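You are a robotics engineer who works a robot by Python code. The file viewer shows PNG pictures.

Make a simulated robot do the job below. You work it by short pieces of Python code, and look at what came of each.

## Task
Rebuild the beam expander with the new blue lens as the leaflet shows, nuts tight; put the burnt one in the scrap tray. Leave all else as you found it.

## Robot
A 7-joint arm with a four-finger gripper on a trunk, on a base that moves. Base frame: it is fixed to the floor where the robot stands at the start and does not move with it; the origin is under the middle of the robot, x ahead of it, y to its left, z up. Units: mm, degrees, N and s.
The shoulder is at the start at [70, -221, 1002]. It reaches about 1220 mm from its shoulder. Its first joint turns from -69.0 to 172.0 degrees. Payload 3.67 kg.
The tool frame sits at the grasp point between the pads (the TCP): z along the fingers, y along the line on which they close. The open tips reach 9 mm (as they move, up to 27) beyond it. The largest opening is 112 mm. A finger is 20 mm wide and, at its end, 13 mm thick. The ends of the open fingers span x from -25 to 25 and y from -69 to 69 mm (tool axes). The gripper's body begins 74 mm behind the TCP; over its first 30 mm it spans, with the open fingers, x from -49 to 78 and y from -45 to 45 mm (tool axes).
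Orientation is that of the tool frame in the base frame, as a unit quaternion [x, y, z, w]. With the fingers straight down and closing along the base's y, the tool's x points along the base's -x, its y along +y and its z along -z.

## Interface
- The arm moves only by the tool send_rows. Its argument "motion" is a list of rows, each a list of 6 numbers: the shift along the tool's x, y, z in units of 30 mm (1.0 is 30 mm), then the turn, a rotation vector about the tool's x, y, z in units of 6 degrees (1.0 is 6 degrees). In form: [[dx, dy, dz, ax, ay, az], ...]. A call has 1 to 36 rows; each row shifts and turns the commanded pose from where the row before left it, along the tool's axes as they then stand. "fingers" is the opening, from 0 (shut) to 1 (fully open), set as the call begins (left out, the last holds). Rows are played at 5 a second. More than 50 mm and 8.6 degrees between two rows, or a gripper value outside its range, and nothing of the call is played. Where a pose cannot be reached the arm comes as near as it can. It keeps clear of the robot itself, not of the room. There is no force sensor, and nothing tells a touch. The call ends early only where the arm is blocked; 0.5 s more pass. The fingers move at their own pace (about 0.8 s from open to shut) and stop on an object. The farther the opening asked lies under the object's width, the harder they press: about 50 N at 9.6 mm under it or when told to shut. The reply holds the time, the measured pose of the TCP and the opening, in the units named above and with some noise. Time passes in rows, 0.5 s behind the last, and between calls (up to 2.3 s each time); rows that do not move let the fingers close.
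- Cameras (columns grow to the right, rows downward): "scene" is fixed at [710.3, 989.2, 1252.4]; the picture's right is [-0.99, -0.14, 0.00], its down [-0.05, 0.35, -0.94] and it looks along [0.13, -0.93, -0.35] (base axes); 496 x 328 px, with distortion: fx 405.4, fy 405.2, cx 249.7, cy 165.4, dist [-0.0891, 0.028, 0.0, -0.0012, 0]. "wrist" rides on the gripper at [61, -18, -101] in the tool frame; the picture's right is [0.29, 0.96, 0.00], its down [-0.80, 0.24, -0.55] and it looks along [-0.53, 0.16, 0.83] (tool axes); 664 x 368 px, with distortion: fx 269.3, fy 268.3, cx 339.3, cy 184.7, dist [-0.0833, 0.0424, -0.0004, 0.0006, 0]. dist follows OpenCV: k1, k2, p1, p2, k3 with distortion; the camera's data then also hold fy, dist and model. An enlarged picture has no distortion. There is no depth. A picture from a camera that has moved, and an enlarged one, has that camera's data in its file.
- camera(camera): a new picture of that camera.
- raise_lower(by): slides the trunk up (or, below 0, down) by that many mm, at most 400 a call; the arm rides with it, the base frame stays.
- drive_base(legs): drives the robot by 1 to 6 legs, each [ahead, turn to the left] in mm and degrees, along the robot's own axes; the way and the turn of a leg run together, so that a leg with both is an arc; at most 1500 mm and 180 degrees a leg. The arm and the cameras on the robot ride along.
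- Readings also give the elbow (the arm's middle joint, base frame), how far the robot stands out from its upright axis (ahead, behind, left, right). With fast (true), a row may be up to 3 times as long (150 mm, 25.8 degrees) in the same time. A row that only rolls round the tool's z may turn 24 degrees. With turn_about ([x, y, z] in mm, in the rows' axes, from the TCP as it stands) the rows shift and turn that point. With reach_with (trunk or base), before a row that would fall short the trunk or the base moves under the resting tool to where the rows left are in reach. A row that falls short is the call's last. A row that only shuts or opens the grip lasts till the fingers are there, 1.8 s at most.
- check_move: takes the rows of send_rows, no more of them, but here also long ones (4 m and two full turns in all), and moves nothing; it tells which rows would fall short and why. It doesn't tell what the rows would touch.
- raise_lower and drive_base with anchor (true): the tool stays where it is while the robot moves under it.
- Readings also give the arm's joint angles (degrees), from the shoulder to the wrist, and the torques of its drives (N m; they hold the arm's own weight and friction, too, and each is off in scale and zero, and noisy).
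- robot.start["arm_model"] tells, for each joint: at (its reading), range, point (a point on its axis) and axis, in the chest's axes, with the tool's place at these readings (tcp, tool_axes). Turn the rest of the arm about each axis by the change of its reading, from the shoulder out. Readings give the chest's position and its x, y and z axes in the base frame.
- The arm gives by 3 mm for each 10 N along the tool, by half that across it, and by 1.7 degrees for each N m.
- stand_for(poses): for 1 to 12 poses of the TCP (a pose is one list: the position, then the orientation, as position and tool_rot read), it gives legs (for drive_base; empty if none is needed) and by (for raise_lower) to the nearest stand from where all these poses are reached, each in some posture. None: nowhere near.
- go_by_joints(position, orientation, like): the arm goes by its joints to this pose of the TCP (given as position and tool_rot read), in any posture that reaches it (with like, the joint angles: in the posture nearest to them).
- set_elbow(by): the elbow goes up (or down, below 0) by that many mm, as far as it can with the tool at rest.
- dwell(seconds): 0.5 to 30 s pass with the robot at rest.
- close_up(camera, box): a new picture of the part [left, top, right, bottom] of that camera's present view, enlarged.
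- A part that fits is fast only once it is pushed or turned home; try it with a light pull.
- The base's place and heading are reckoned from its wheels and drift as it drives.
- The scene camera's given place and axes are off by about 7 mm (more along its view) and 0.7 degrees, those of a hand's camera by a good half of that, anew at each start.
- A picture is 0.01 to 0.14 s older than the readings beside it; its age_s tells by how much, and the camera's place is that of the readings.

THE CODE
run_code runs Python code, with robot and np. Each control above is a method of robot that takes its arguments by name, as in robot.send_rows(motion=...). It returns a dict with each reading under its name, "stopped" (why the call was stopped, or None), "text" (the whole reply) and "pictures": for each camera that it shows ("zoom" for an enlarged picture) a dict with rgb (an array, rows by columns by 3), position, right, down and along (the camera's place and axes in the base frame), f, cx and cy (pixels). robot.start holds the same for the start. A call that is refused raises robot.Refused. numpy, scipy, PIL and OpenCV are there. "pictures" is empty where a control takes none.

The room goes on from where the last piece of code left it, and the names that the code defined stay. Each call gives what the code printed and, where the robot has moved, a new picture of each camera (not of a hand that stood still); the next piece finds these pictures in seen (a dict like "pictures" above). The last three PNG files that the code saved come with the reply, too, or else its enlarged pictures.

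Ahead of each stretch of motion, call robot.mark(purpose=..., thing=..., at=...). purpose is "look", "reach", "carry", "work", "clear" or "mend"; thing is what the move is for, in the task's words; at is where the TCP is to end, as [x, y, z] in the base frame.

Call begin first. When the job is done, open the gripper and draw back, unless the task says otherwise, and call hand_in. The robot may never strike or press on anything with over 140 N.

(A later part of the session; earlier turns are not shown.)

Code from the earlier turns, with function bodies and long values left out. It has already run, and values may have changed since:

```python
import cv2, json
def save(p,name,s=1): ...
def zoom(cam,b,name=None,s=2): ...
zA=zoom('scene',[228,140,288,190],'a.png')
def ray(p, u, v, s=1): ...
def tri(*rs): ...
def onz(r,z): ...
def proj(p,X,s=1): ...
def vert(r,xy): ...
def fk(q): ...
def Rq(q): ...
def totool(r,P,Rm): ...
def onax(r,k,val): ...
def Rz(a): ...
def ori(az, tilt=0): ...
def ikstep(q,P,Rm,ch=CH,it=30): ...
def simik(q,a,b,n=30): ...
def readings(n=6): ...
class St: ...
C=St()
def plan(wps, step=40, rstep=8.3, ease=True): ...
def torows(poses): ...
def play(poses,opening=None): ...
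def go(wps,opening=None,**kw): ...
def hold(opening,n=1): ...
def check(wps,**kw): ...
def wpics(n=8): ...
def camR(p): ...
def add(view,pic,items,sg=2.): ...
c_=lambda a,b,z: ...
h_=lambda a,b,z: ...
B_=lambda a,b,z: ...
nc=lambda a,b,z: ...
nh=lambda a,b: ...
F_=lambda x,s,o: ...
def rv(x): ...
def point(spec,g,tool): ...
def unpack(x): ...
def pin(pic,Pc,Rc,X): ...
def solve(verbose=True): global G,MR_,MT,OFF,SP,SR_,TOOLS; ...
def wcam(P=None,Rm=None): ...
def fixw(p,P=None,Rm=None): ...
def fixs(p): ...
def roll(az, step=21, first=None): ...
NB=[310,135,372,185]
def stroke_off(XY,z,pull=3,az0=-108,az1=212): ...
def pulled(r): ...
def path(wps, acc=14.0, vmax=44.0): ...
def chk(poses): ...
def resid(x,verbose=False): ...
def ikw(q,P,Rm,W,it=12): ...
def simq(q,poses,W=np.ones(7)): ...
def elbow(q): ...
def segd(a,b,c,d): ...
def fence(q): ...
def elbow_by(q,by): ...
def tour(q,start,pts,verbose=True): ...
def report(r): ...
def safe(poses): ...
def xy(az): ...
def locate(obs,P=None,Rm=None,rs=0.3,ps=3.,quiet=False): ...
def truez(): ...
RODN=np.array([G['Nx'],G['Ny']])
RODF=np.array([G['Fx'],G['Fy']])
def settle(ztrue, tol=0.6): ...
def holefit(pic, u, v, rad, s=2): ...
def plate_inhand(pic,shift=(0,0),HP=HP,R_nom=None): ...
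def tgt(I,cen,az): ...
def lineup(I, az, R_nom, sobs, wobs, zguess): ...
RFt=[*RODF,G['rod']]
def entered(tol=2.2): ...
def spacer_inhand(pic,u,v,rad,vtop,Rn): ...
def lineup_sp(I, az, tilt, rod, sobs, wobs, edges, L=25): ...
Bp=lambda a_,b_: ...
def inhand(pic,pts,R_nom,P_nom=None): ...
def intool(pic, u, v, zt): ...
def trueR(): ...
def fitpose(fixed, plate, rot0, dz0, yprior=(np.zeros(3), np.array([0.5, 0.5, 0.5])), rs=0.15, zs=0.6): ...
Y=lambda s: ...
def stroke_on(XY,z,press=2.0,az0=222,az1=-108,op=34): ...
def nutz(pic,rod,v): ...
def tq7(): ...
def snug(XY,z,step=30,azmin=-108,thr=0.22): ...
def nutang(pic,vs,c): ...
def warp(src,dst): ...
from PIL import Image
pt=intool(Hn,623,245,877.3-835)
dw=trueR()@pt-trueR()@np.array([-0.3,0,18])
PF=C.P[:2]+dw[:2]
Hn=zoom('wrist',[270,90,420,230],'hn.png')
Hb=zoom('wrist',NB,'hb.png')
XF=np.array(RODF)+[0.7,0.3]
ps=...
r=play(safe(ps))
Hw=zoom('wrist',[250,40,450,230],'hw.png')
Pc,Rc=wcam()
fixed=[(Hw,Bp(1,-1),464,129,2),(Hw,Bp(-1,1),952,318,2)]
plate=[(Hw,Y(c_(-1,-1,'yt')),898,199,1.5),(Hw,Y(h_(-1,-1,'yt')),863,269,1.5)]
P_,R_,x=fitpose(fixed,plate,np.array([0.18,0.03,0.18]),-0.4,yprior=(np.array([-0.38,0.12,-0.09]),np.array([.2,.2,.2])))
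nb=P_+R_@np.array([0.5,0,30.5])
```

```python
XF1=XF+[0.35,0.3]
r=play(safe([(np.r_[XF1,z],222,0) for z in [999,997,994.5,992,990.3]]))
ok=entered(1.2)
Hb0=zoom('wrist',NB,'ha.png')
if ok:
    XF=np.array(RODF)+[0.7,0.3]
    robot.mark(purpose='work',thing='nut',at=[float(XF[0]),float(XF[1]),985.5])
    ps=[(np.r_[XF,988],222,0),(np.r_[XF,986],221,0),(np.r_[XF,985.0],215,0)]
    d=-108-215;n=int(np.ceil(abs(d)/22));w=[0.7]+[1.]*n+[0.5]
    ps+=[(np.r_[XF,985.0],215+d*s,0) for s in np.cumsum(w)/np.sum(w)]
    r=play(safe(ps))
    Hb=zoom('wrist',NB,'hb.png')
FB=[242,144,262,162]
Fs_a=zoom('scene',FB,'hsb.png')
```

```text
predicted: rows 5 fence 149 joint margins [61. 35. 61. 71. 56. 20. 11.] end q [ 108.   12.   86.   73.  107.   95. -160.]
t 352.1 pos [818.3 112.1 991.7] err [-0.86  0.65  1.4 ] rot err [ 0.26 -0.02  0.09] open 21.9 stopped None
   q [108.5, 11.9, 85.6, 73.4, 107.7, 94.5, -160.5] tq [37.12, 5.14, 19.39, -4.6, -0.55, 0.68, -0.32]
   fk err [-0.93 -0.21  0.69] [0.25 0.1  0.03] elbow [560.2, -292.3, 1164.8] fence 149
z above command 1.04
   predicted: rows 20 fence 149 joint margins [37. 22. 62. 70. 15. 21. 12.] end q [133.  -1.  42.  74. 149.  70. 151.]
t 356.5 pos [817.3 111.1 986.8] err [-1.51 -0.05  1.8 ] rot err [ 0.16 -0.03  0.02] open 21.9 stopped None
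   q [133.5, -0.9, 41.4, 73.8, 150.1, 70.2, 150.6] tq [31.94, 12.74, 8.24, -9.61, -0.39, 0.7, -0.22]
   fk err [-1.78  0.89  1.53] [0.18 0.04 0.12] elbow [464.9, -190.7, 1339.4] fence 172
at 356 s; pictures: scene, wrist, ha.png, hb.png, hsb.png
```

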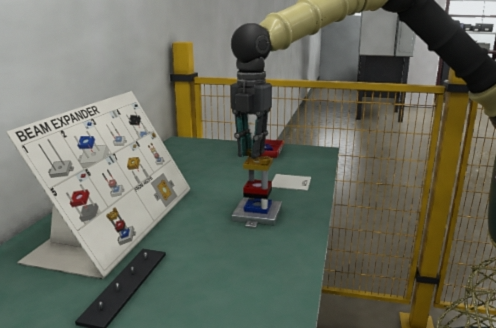

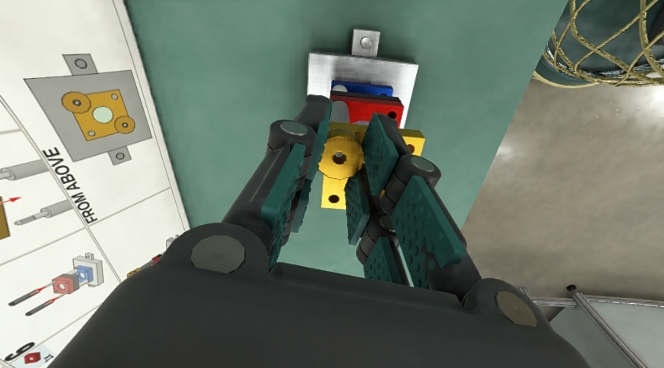

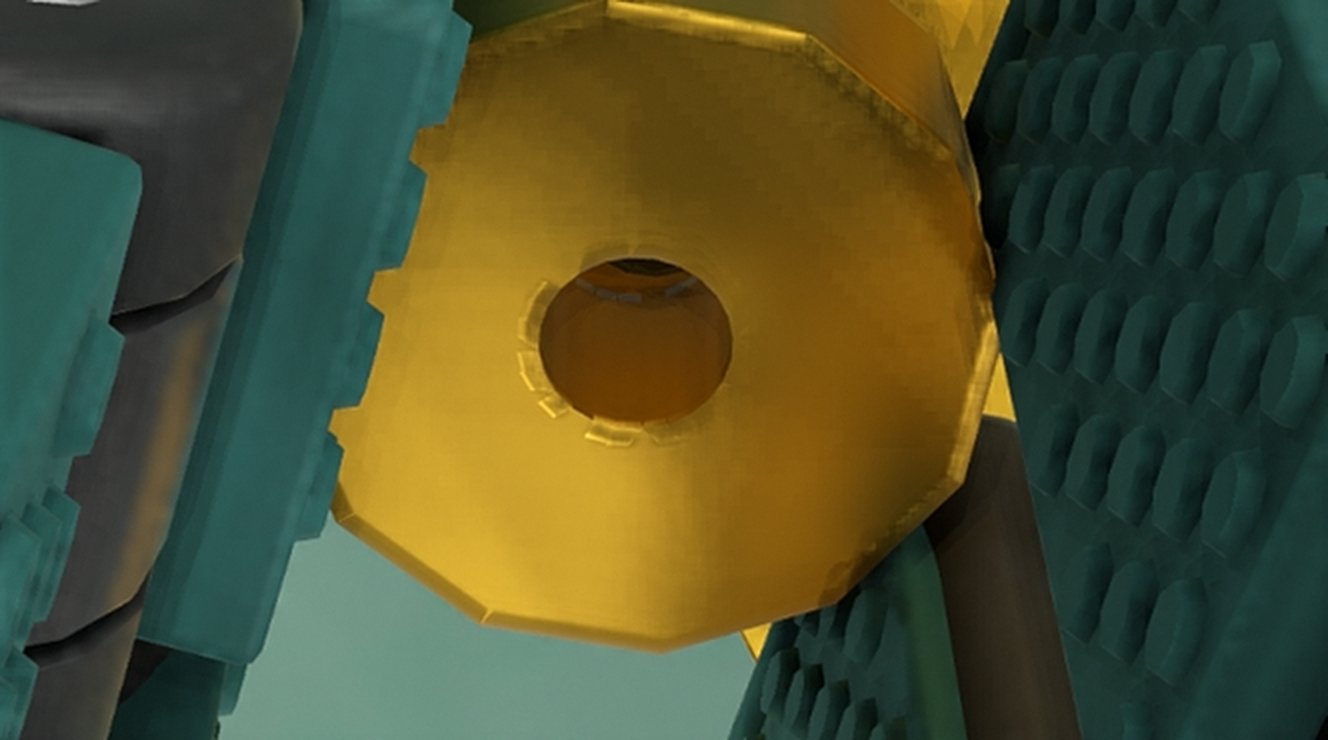

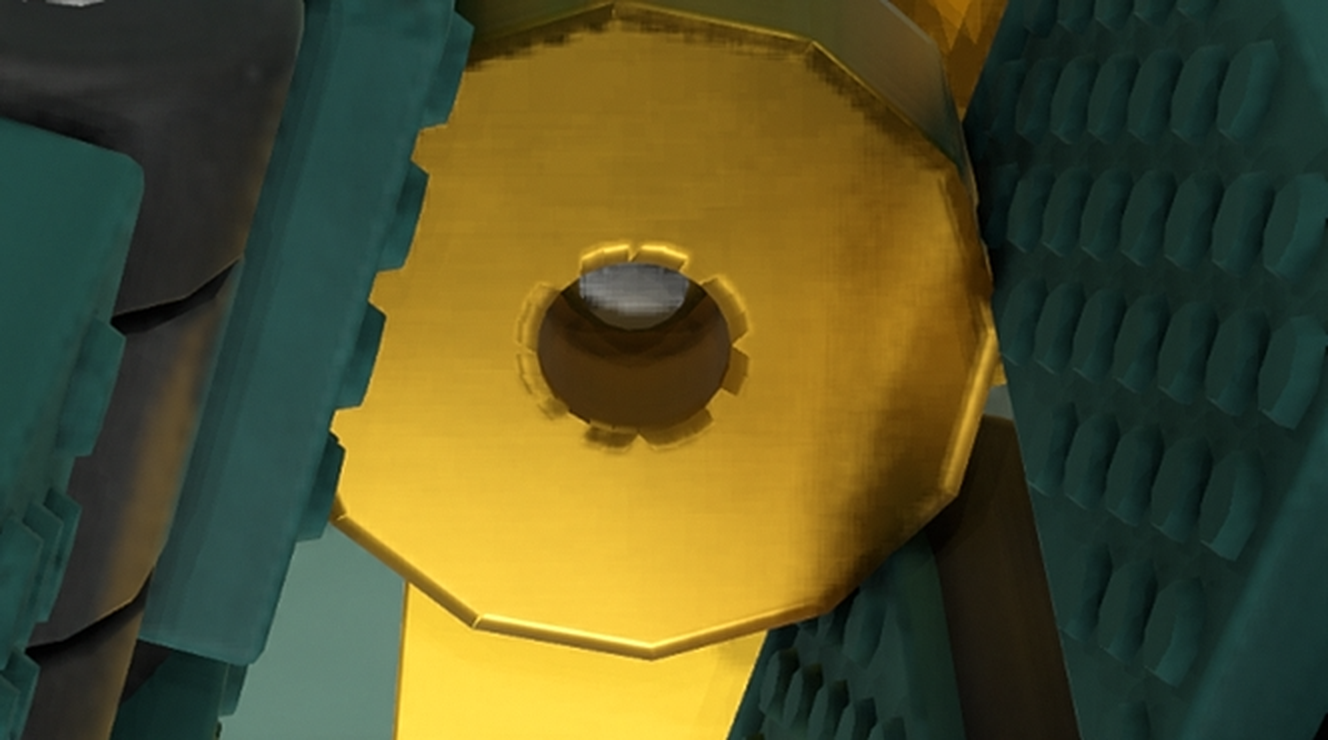

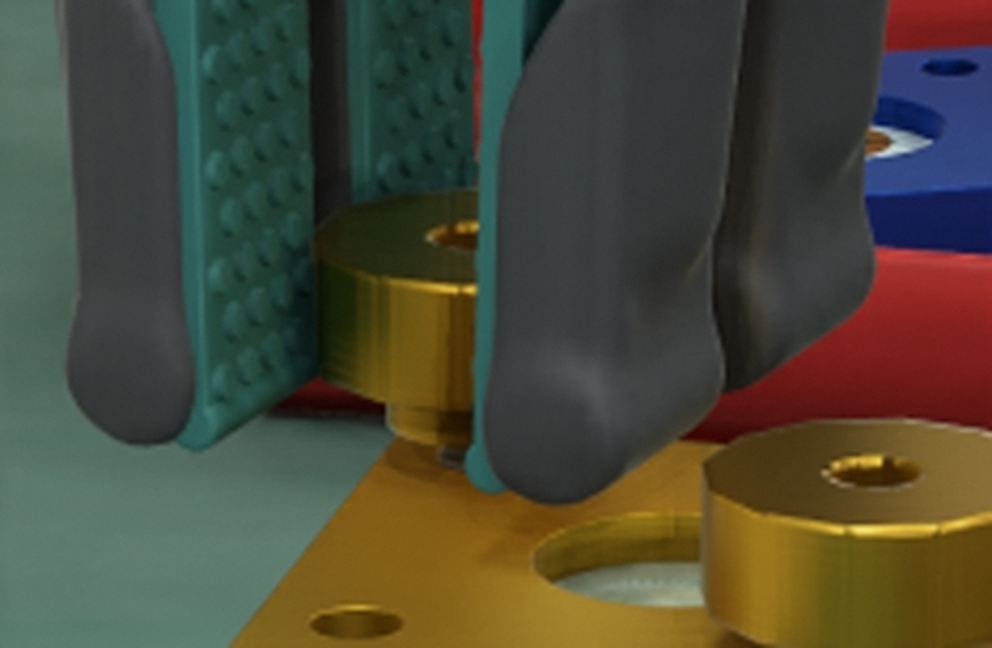

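```python
print(nutz(Fs_a,RODF,236))
XF=np.array(RODF)+[0.9,0.2]
robot.mark(purpose='work',thing='nut',at=[float(XF[0]),float(XF[1]),983.6])
r=stroke_on(XF,985.4,press=1.8,op=33.5)
Hb=zoom('wrist',NB,'hb.png')
Fs_b=zoom('scene',FB,'hsb.png')
```

```text
970.734478915674
t 357.1 pos [817.9 109.2 985.7] err [-1.11 -1.85  0.3 ] rot err [0.19 0.13 0.02] open 33.7 stopped None
   q [133.5, -0.8, 41.3, 73.9, 150.0, 70.1, 150.6] tq [33.5, 13.8, 9.27, -10.65, -0.36, 0.59, -0.34]
   fk err [-1.24 -0.76  0.51] [ 0.12 -0.03  0.06] elbow [465.7, -188.0, 1338.5] fence 171
   predicted: rows 17 fence 149 joint margins [38. 23. 60. 70. 16. 20. 12.] end q [ 107.   12.   87.   74.  106.   95. -160.]
t 360.9 pos [820.3 110.4 983.6] err [ 1.29 -0.65 -1.8 ] rot err [-0.02  0.36  0.2 ] open 33.7 stopped None
   q [107.5, 11.9, 86.5, 73.4, 106.8, 95.1, -160.5] tq [38.24, 5.41, 20.09, -3.23, -0.18, 0.66, -0.29]
   fk err [-0.5  -0.05  0.73] [0.15 0.42 0.23] elbow [564.0, -291.8, 1152.8] fence 149
t 361.5 pos [818.3 110.5 985.4] err [-0.71 -0.55  0.  ] rot err [0.16 0.55 0.2 ] open 21.7 stopped None
   q [107.5, 11.8, 86.5, 73.3, 106.9, 95.2, -160.4] tq [38.37, 6.04, 19.98, -4.89, -1.04, 0.2, -0.24]
   fk err [-1.18  0.69  1.02] [0.1  0.53 0.14] elbow [565.4, -294.8, 1158.5] fence 149
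   predicted: rows 17 fence 149 joint margins [38. 24. 61. 70. 18. 21. 19.] end q [132.   1.  45.  74. 146.  72. 153.]
t 365.4 pos [817.8 111.7 983.8] err [-1.21  0.65  0.2 ] rot err [ 0.09  0.07 -0.48] open 21.6 stopped None
   q [132.8, -0.2, 42.5, 73.8, 148.6, 70.7, 152.0] tq [33.58, 14.66, 7.96, -10.73, -0.91, 0.4, -0.29]
   fk err [-1.38 -0.51  0.97] [ 0.09  0.14 -0.53] elbow [472.6, -192.6, 1336.7] fence 170
at 365 s; pictures: scene, wrist, hb.png, hsb.png
```

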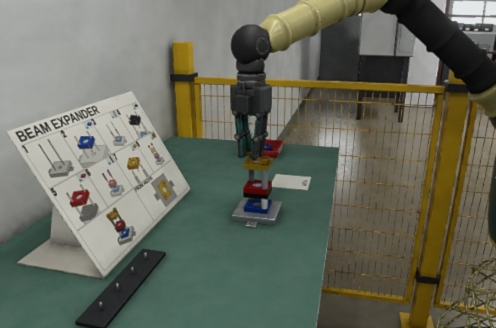

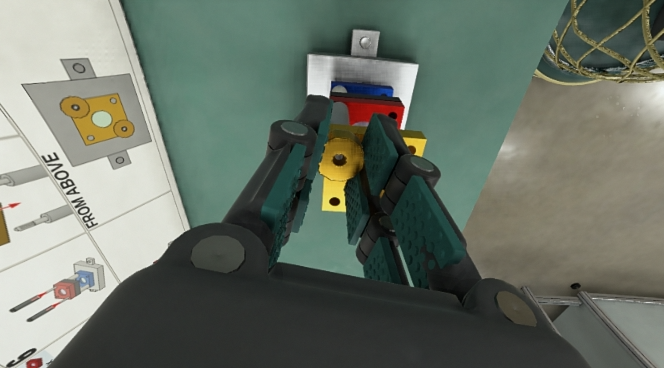

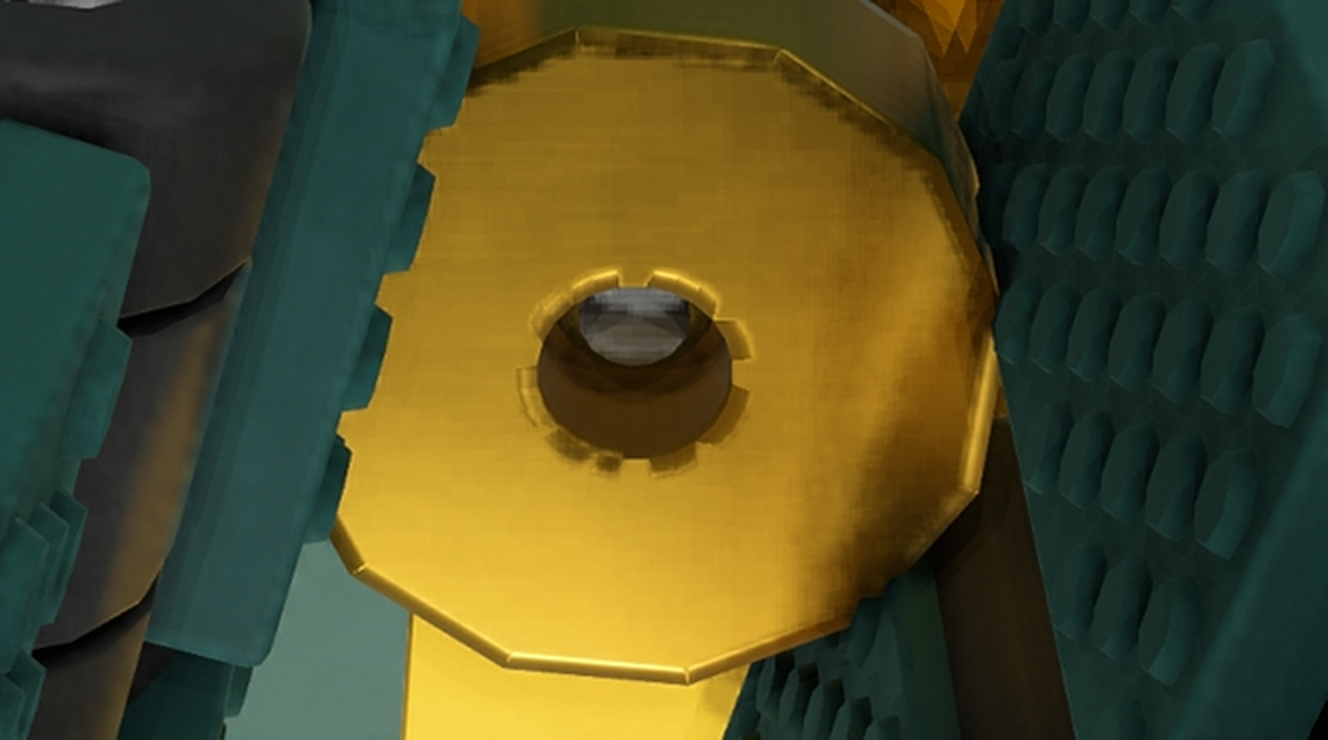

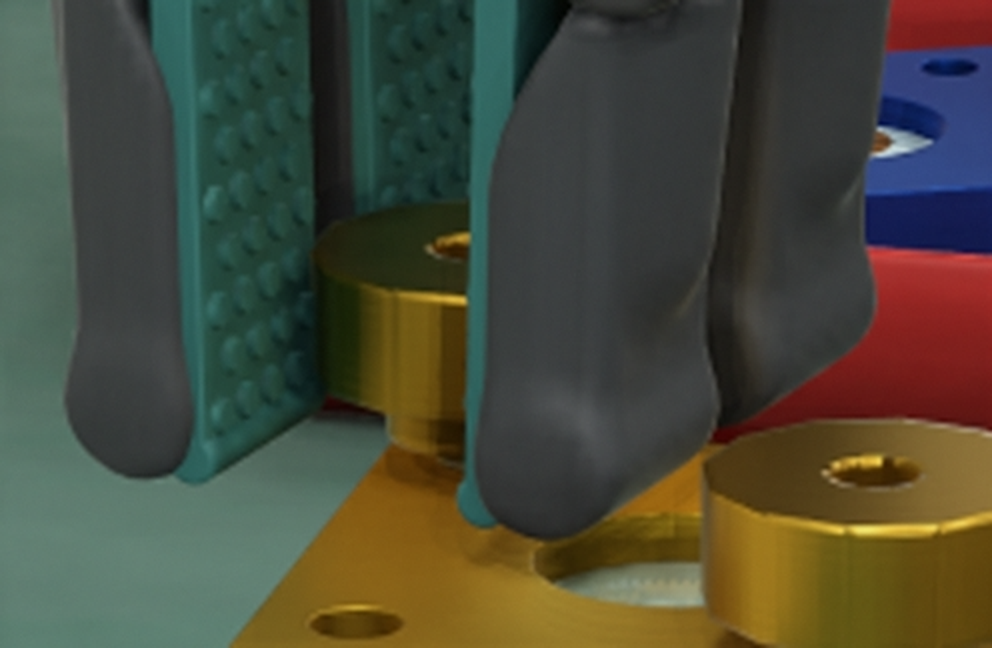

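```python
print(nutz(Fs_b,RODF,247))
XF=np.array(RODF)+[0.7,0.3]
robot.mark(purpose='work',thing='nut',at=[float(XF[0]),float(XF[1]),982.4])
r=stroke_on(XF,984.3,press=1.3,op=33.5)
Fs_c=zoom('scene',FB,'hsa.png')
if not r['stopped']:
    r=stroke_on(XF,983.5,press=1.1,op=33.5)
Hb=zoom('wrist',NB,'hb.png')
Fs_d=zoom('scene',FB,'hsb.png')
```

```text
969.843547941326
t 366.0 pos [818.4 109.9 983.6] err [-0.41 -1.25 -0.7 ] rot err [ 0.19  0.13 -0.14] open 33.2 stopped None
   q [132.8, -0.2, 42.6, 73.8, 148.5, 70.7, 151.7] tq [34.55, 13.0, 10.2, -10.13, -0.29, 0.63, -0.42]
   fk err [-1.1  -0.13  0.62] [ 0.09  0.09 -0.14] elbow [472.6, -192.6, 1336.7] fence 170
   predicted: rows 17 fence 149 joint margins [38. 24. 60. 70. 18. 20. 12.] end q [ 107.   12.   87.   74.  106.   95. -160.]
t 369.9 pos [819.8 110.4 983.1] err [ 0.99 -0.75 -1.2 ] rot err [-0.02  0.36  0.31] open 33.2 stopped None
   q [107.3, 11.9, 86.6, 73.5, 106.4, 95.1, -160.5] tq [37.48, 4.27, 19.94, -4.18, -0.23, 0.76, -0.2]
   fk err [ 0.14 -0.13  0.28] [0.02 0.25 0.32] elbow [564.5, -293.0, 1151.6] fence 149
t 370.4 pos [818.1 112.  983.6] err [-0.71  0.85 -0.7 ] rot err [0.02 0.26 0.45] open 22.2 stopped None
   q [107.3, 12.0, 86.7, 73.7, 106.5, 95.1, -160.4] tq [37.55, 7.71, 18.78, -4.61, -1.07, 0.9, -0.21]
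   fk err [-1.42  0.35  0.95] [0.12 0.32 0.37] elbow [565.2, -295.2, 1155.2] fence 149
   predicted: rows 17 fence 149 joint margins [39. 24. 61. 70. 19. 20. 18.] end q [131.   1.  45.  74. 145.  72. 154.]
t 374.3 pos [817.4 111.2 982.9] err [-1.41  0.05 -0.1 ] rot err [ 0.03  0.16 -0.14] open 22.1 stopped None
   q [132.4, 0.2, 43.4, 73.9, 147.5, 70.9, 152.4] tq [35.09, 14.04, 9.69, -10.67, -0.9, 0.37, -0.27]
   fk err [-1.12  0.4   0.54] [ 0.09  0.06 -0.21] elbow [474.8, -197.2, 1330.2] fence 170
t 374.9 pos [817.7 112.1 984.7] err [-1.11  0.95  1.2 ] rot err [ 0.03  0.16 -0.14] open 33.8 stopped None
   q [132.4, 0.2, 43.4, 73.9, 147.5, 71.0, 152.3] tq [33.69, 12.88, 10.27, -9.7, -0.36, 0.7, -0.35]
   fk err [-1.48  0.15  0.31] [ 0.01  0.13 -0.11] elbow [472.8, -200.1, 1330.4] fence 170
   predicted: rows 17 fence 149 joint margins [39. 24. 60. 70. 19. 20. 12.] end q [ 107.   12.   87.   74.  105.   95. -160.]
t 378.9 pos [818.3 110.6 983.8] err [-0.51 -0.55  0.3 ] rot err [ 0.02  0.26 -0.16] open 33.8 stopped None
   q [106.9, 12.0, 87.2, 73.7, 106.0, 95.3, -159.9] tq [37.46, 5.14, 20.3, -3.68, -0.27, 0.54, -0.25]
   fk err [-0.69  0.55 -0.36] [ 0.18  0.28 -0.04] elbow [566.3, -294.2, 1150.9] fence 149
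t 379.4 pos [817.7 110.5 983. ] err [-1.11 -0.65 -0.5 ] rot err [0.17 0.19 0.09] open 22.3 stopped None
   q [106.9, 12.1, 87.3, 73.8, 106.0, 95.3, -159.9] tq [37.84, 6.92, 19.53, -3.77, -0.66, 0.91, -0.28]
   fk err [-1.1   0.31  0.49] [ 0.27  0.26 -0.  ] elbow [566.9, -292.8, 1148.9] fence 148
   predicted: rows 17 fence 149 joint margins [40. 25. 60. 70. 21. 20. 17.] end q [130.   2.  47.  74. 143.  72. 155.]
t 383.2 pos [819.1 111.3 982.4] err [0.29 0.15 0.  ] rot err [-0.04  0.25 -0.07] open 22.3 stopped None
   q [131.8, 0.6, 44.2, 73.7, 146.6, 71.4, 152.8] tq [33.41, 12.92, 10.17, -10.88, -0.73, 0.19, -0.43]
   fk err [-0.22 -0.03  0.25] [ 0.08  0.25 -0.18] elbow [475.1, -199.7, 1326.1] fence 169
at 383 s; pictures: scene, wrist, hsa.png, hb.png, hsb.png
```

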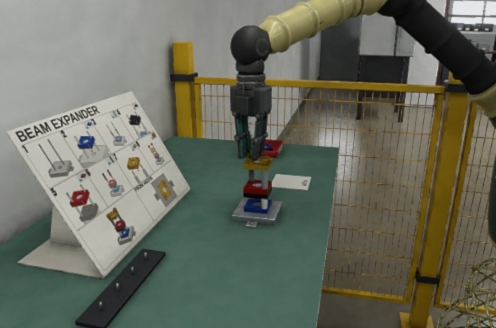

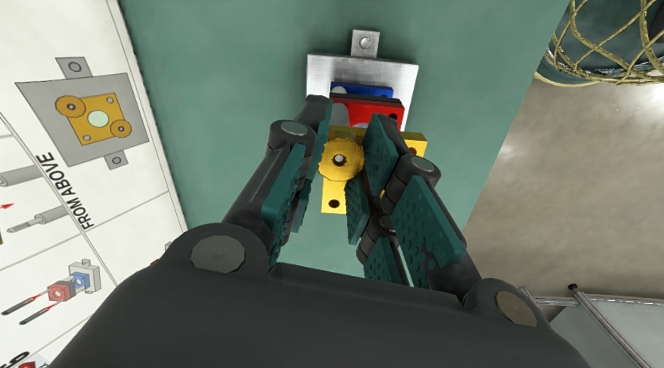

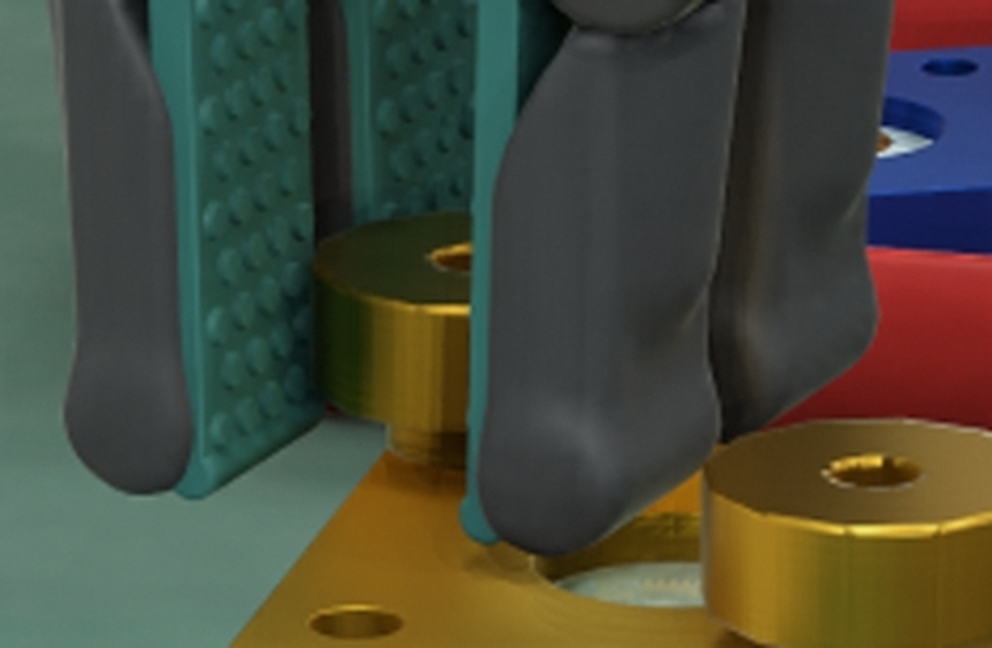

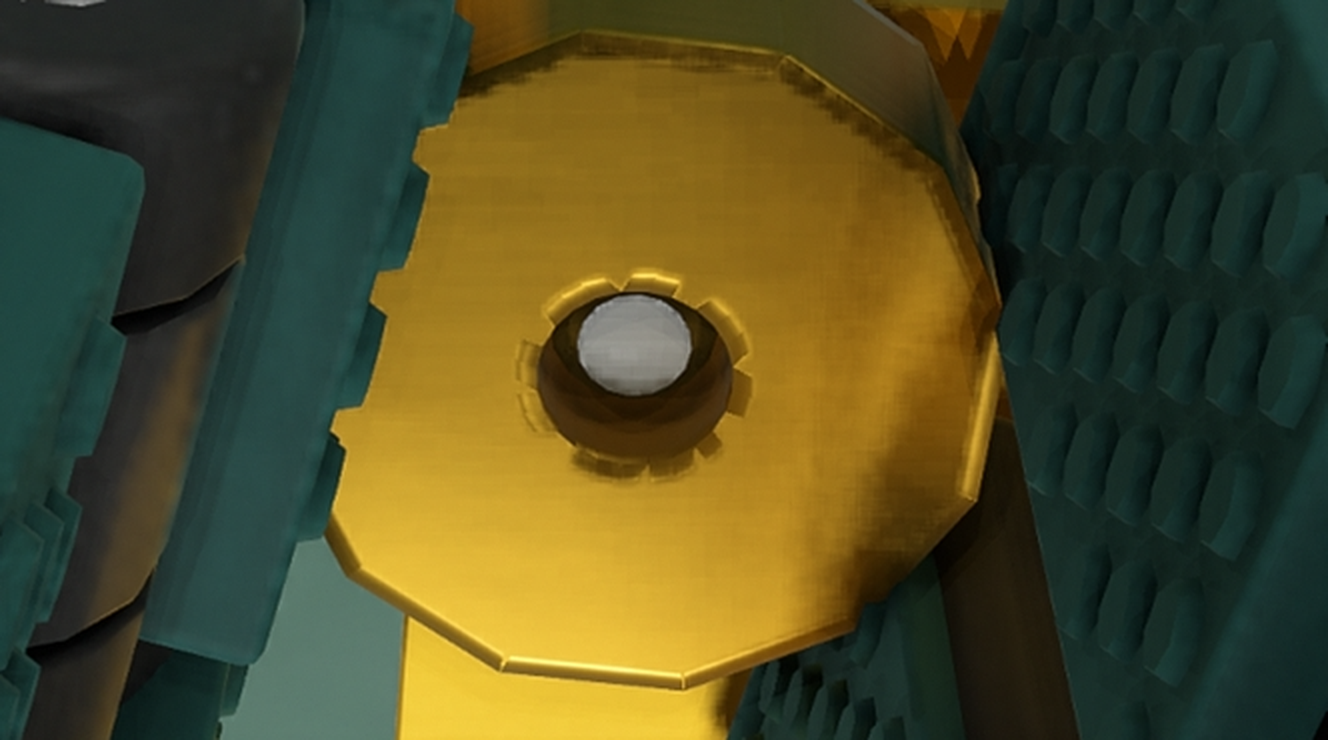

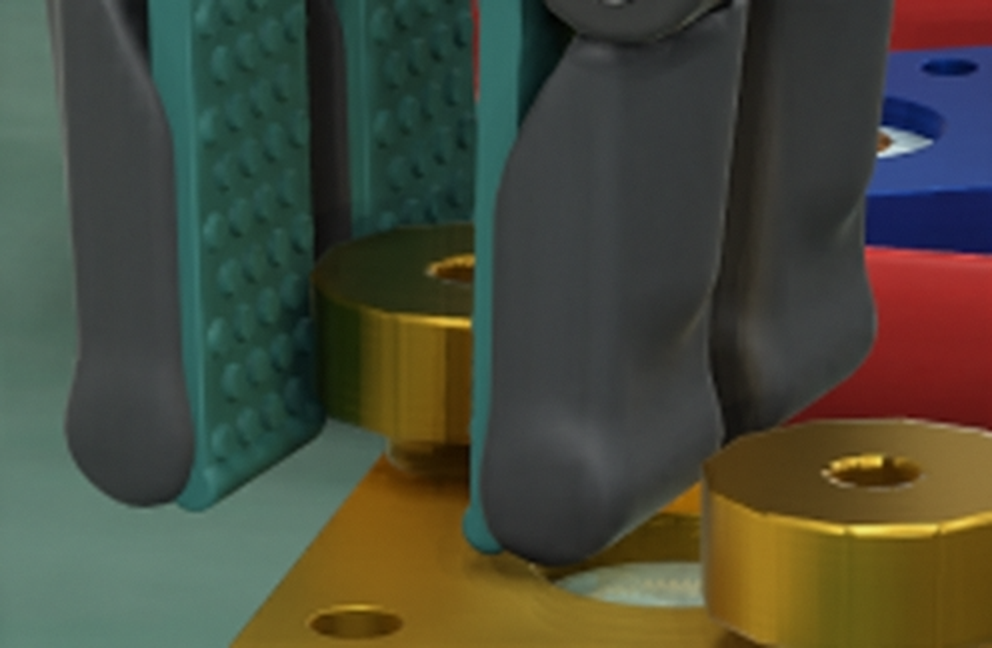

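```python
print(nutz(Fs_d,RODF,269))
robot.mark(purpose='work',thing='nut',at=[float(XF[0]),float(XF[1]),982.2])
r=play([(np.array([*XF,982.8]),C.az,0)],33.5)
r=play(safe(roll(162,step=23)))
r=hold(12)
ps=[(np.r_[XF,982.3],a,0) for a in (155,135,113,91,69,49,33,20,9,-1,-10,-18)]
r=play(safe(ps))
Hb=zoom('wrist',NB,'hb.png')
Fs_e=zoom('scene',FB,'hsb.png')
```

```text
968.0599881283661
t 383.8 pos [818.2 112.4 982.6] err [-0.61  1.25 -0.2 ] rot err [ 0.12  0.23 -0.23] open 33.6 stopped None
   q [131.8, 0.6, 44.3, 73.6, 146.6, 71.5, 152.9] tq [34.21, 13.6, 11.15, -9.91, -0.3, 0.63, -0.32]
   fk err [0.12 0.63 0.9 ] [ 0.13  0.26 -0.26] elbow [475.1, -199.7, 1326.1] fence 169
   predicted: rows 14 fence 149 joint margins [39. 25. 64. 70. 20. 22. 28.] end q [ 110.   12.   83.   74.  109.   93. -101.]
t 386.9 pos [818.3 110.3 981.2] err [-0.51 -0.85 -1.6 ] rot err [0.47 0.04 0.17] open 33.6 stopped None
   q [109.6, 12.0, 82.9, 74.0, 109.4, 92.3, -100.9] tq [36.9, 5.25, 19.85, -4.45, -0.3, 0.54, -0.21]
   fk err [ 0.01 -0.69  0.2 ] [0.36 0.06 0.15] elbow [555.9, -290.5, 1171.8] fence 148
t 387.4 pos [817.5 110.8 983.2] err [-1.31 -0.35  0.4 ] rot err [-0.11  0.02  0.39] open 22.3 stopped None
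   q [109.8, 11.7, 82.7, 73.8, 109.4, 92.7, -101.0] tq [37.92, 5.75, 19.5, -4.52, -0.65, 0.54, -0.25]
   fk err [-0.63  0.13  1.25] [-0.21  0.06  0.27] elbow [559.2, -290.9, 1170.8] fence 149
   predicted: rows 12 fence 149 joint margins [48. 31. 65. 70. 36. 23. 78.] end q [122.   8.  62.  74. 128.  80.  73.]
t 390.3 pos [818.7 111.5 982.5] err [-0.11  0.35  0.2 ] rot err [0.24 0.08 0.86] open 22.5 stopped None
   q [123.0, 7.4, 60.8, 73.8, 129.0, 79.5, 71.2] tq [36.58, 13.33, 13.77, -9.51, -1.07, 0.44, 0.07]
   fk err [-0.42  1.55  0.42] [0.07 0.22 0.77] elbow [513.9, -257.2, 1269.0] fence 157
at 390 s; pictures: scene, wrist, hb.png, hsb.png
```

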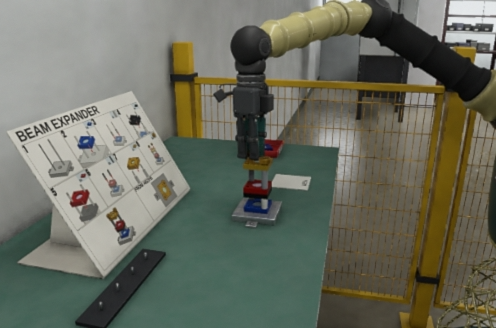

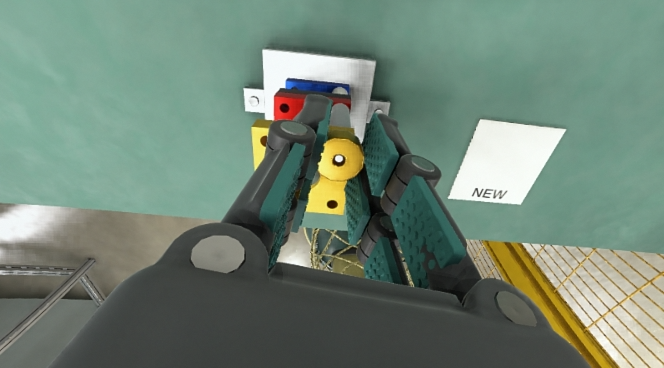

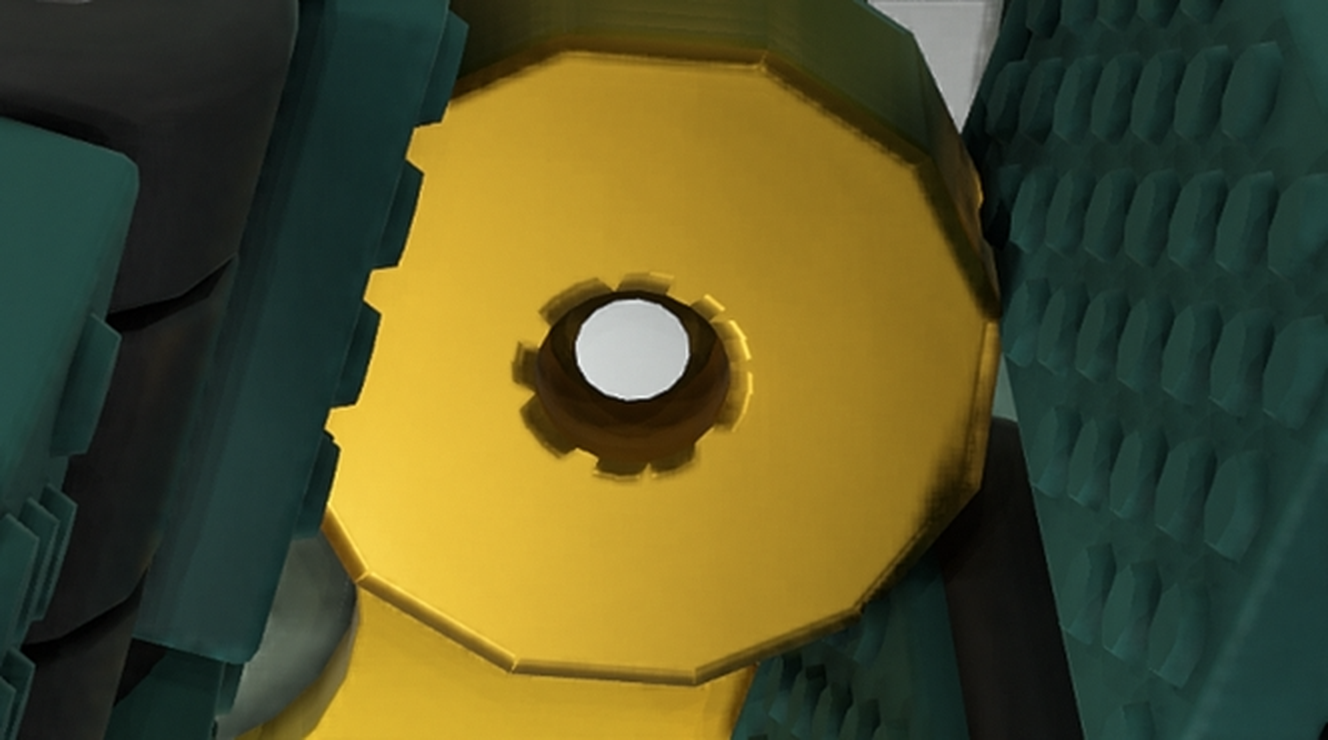

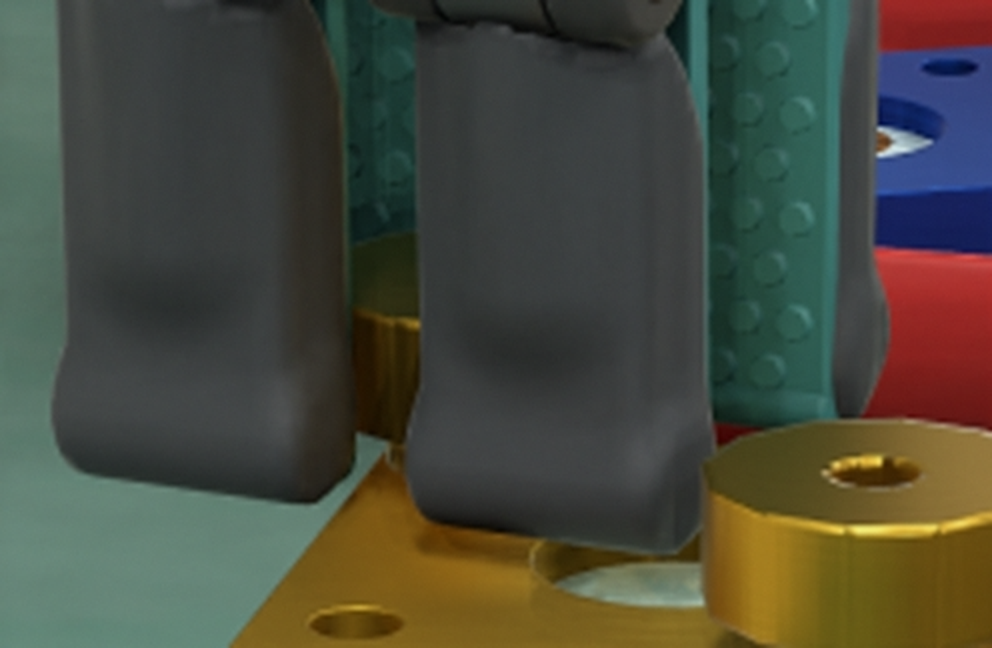

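```python
print(nutang(Hb,[(565,38),(768,53),(981,490),(695,686),(511,674),(355,583)],(633,376)))
r=play([(np.r_[XF,982.3],a,0) for a in (-25,-33,-41,-49,-57,-63)])
Hb2=zoom('wrist',NB,'hb.png')
Fs_f=zoom('scene',FB,'hsb.png')
```

```text
(np.float64(9.7), array([9.7, 9.5, 9.3, 9.7, 9.9, 9.9]))
t 391.8 pos [818.6 111.5 982.1] err [-0.21  0.35 -0.2 ] rot err [0.22 0.14 1.92] open 23.1 stopped None
   q [127.0, 5.0, 53.8, 73.9, 136.1, 75.6, 111.6] tq [34.93, 10.62, 12.36, -9.62, 0.18, 1.55, 0.44]
   fk err [-0.27  1.08  1.11] [0.3  0.11 1.86] elbow [499.3, -237.7, 1296.8] fence 161
at 392 s; pictures: scene, wrist, hb.png, hsb.png
```

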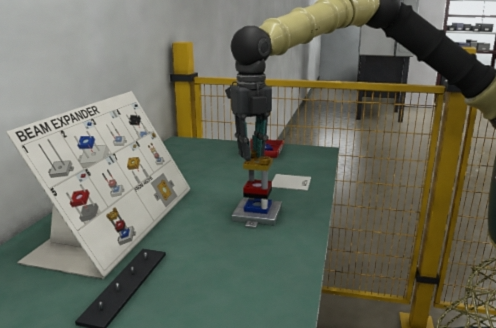

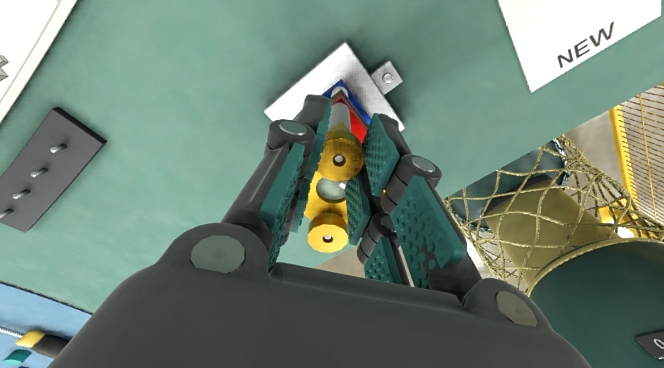

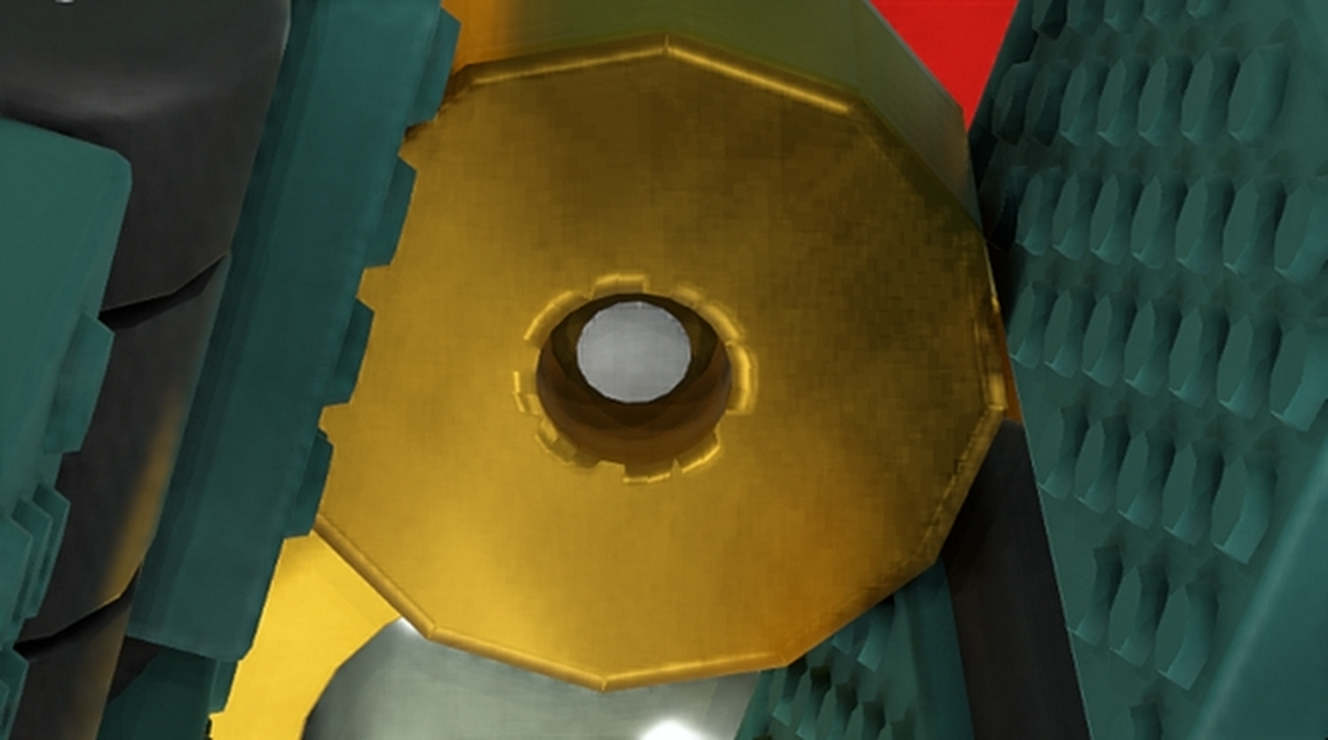

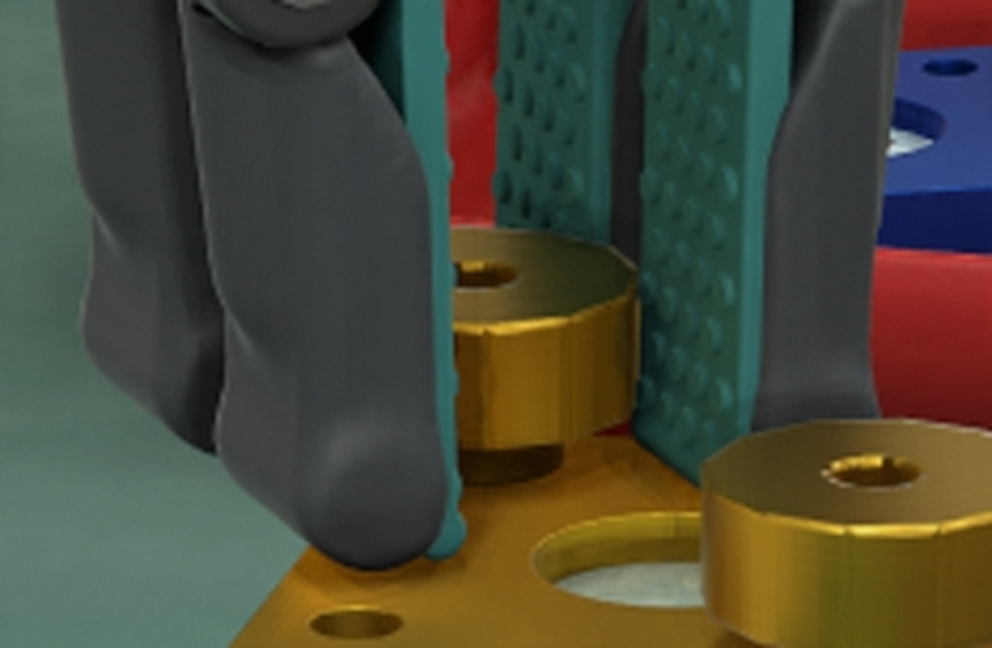

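```python
print(nutang(Hb2,[(667,33),(860,97),(1005,409),(787,668),(604,692),(429,641)],(634,378)))
goal=np.array([730.,125.,1110.])
robot.mark(purpose='clear',thing='nut',at=goal.tolist())
a1=C.az+1.5
ps=[(C.P.copy(),a1,0)]*2+[(p,a+1.5,t) for p,a,t in path([(np.r_[XF,1060],C.az,0,35,35),(goal,C.az,0,44)])]
r=play(safe(ps),80)
Z1=zoom('scene',[220,135,292,228],'z1.png')
Z2=zoom('scene',[240,145,272,175],'z2.png')
Z3=zoom('scene',[0,85,200,285],'z3.png')
```

```text
(np.float64(10.8), array([10.9, 10.5, 10.3, 10.7, 11. , 11.3]))
   predicted: rows 10 fence 156 joint margins [33. 28. 89. 64. 23. 33. 56.] end q [137.   7.  58.  80. 141.  82. 116.]
t 394.2 pos [ 728.7  122.7 1111.1] err [-1.3 -2.3  1.1] rot err [ 0.31  0.08 -0.19] open 80.4 stopped None
   q [137.5, 7.2, 58.5, 79.8, 141.1, 81.8, 116.6] tq [30.53, 11.33, 13.07, -9.31, -0.1, 0.7, -0.37]
   fk err [ 0.24 -0.4   1.09] [ 0.23  0.1  -0.2 ] elbow [436.1, -256.5, 1370.9] fence 155
at 394 s; pictures: scene, wrist, z1.png, z2.png, z3.png
```

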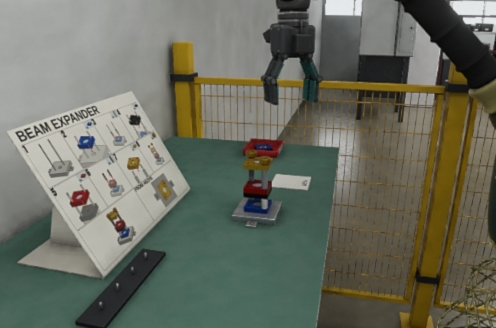

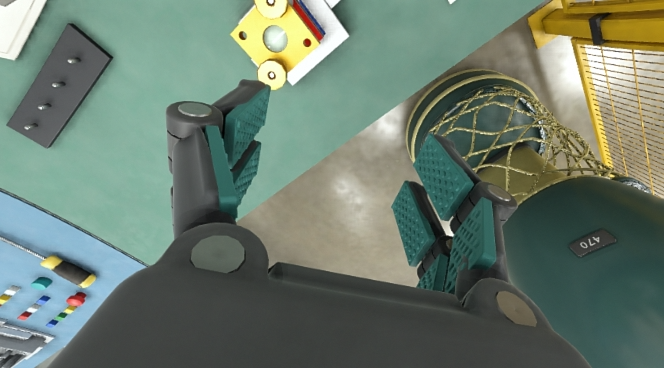

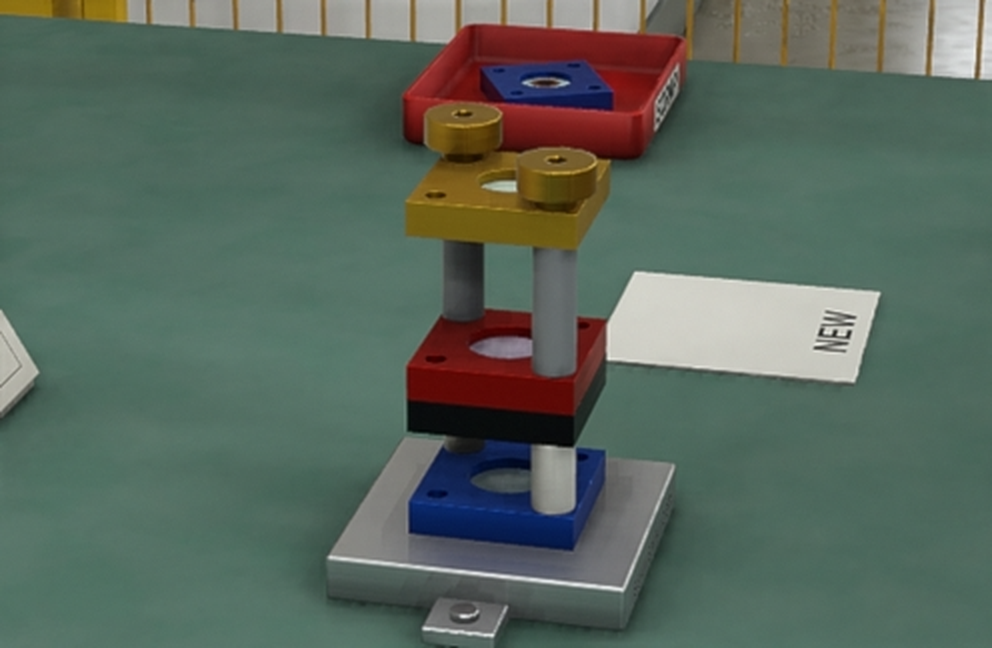

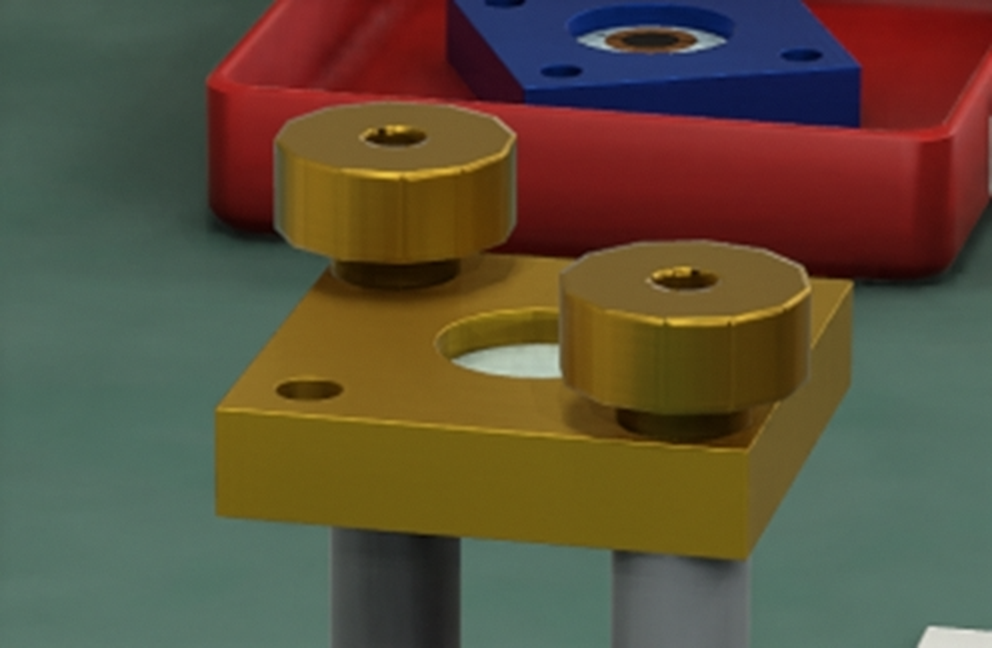

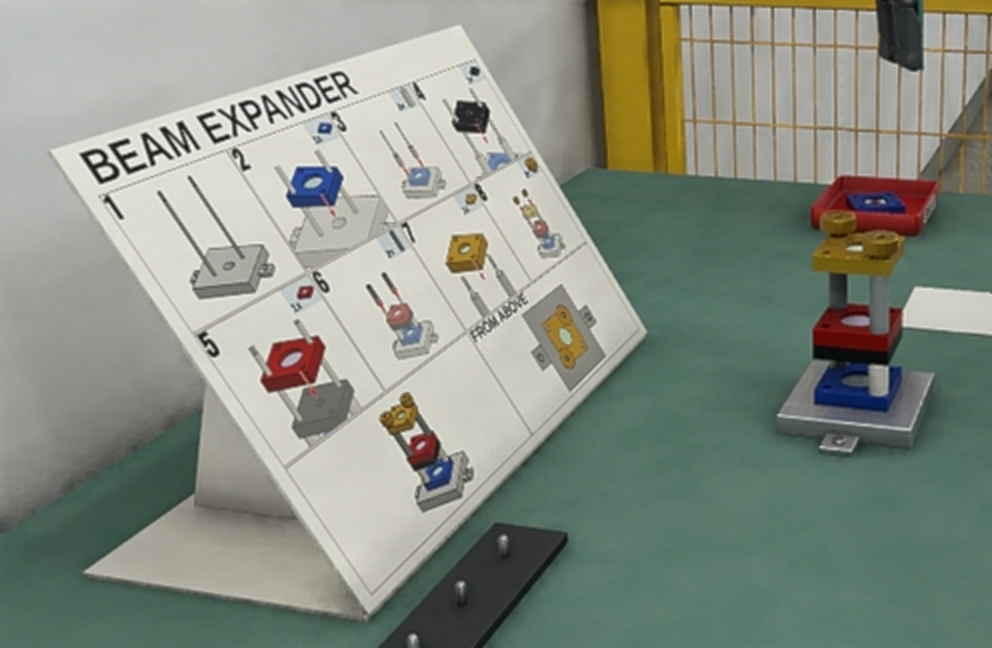

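```python
a=warp(zA,Z2).astype(float);b=np.array(Z2['rgb']).astype(float)
def vshift(box):
    l,t,r_,bt=box
    f=lambda im:cv2.GaussianBlur((im[...,1]/(im[...,0]+im[...,1]+im[...,2]+1)).astype(np.float32),(0,0),1.0)
    A=f(a);B=f(b);best=[]
    for s in np.arange(-4,4.01,0.1):
        Bs=cv2.warpAffine(B,np.float32([[1,0,0],[0,1,-s]]),B.shape[::-1],flags=cv2.INTER_LINEAR)
        x=np.diff(A[t:bt,l:r_],axis=0).ravel();y=np.diff(Bs[t:bt,l:r_],axis=0).ravel();best.append((np.corrcoef(x,y)[0,1],s))
    return max(best)
pxmm=(pin(Z2,SP,SR_,np.r_[RODN,960])[1]-pin(Z2,SP,SR_,np.r_[RODN,961])[1])/2
print('px/mm',pxmm)
for nm,bx in {'nutF far edge':(170,44,225,60),'nutN far edge':(315,113,372,130),'tray edge':(420,128,470,148),'yellow lower edge':(120,250,160,270)}.items(): 
    c,s=vshift(bx);print(nm,round(c,2),'lower now by mm',round(s/pxmm,2))
Image.fromarray(np.concatenate([a,b],1).astype(np.uint8)).resize((1488,486),Image.BICUBIC).save('cmp.png')
Sn=robot.camera(camera='scene')['pictures']['scene']
Image.fromarray(np.concatenate([np.array(robot.start['pictures']['scene']['rgb']),np.array(Sn['rgb'])],1)).resize((1488,492),Image.BICUBIC).save('cmp2.png')
Z4=zoom('scene',[236,190,280,222],'z4.png')
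```

```text
px/mm 4.64175124734362
nutF far edge 0.93 lower now by mm 0.15
nutN far edge 0.98 lower now by mm 0.19
tray edge 0.96 lower now by mm 0.11
yellow lower edge 0.95 lower now by mm 0.15
at 394 s; pictures: cmp.png, cmp2.png, z4.png
```

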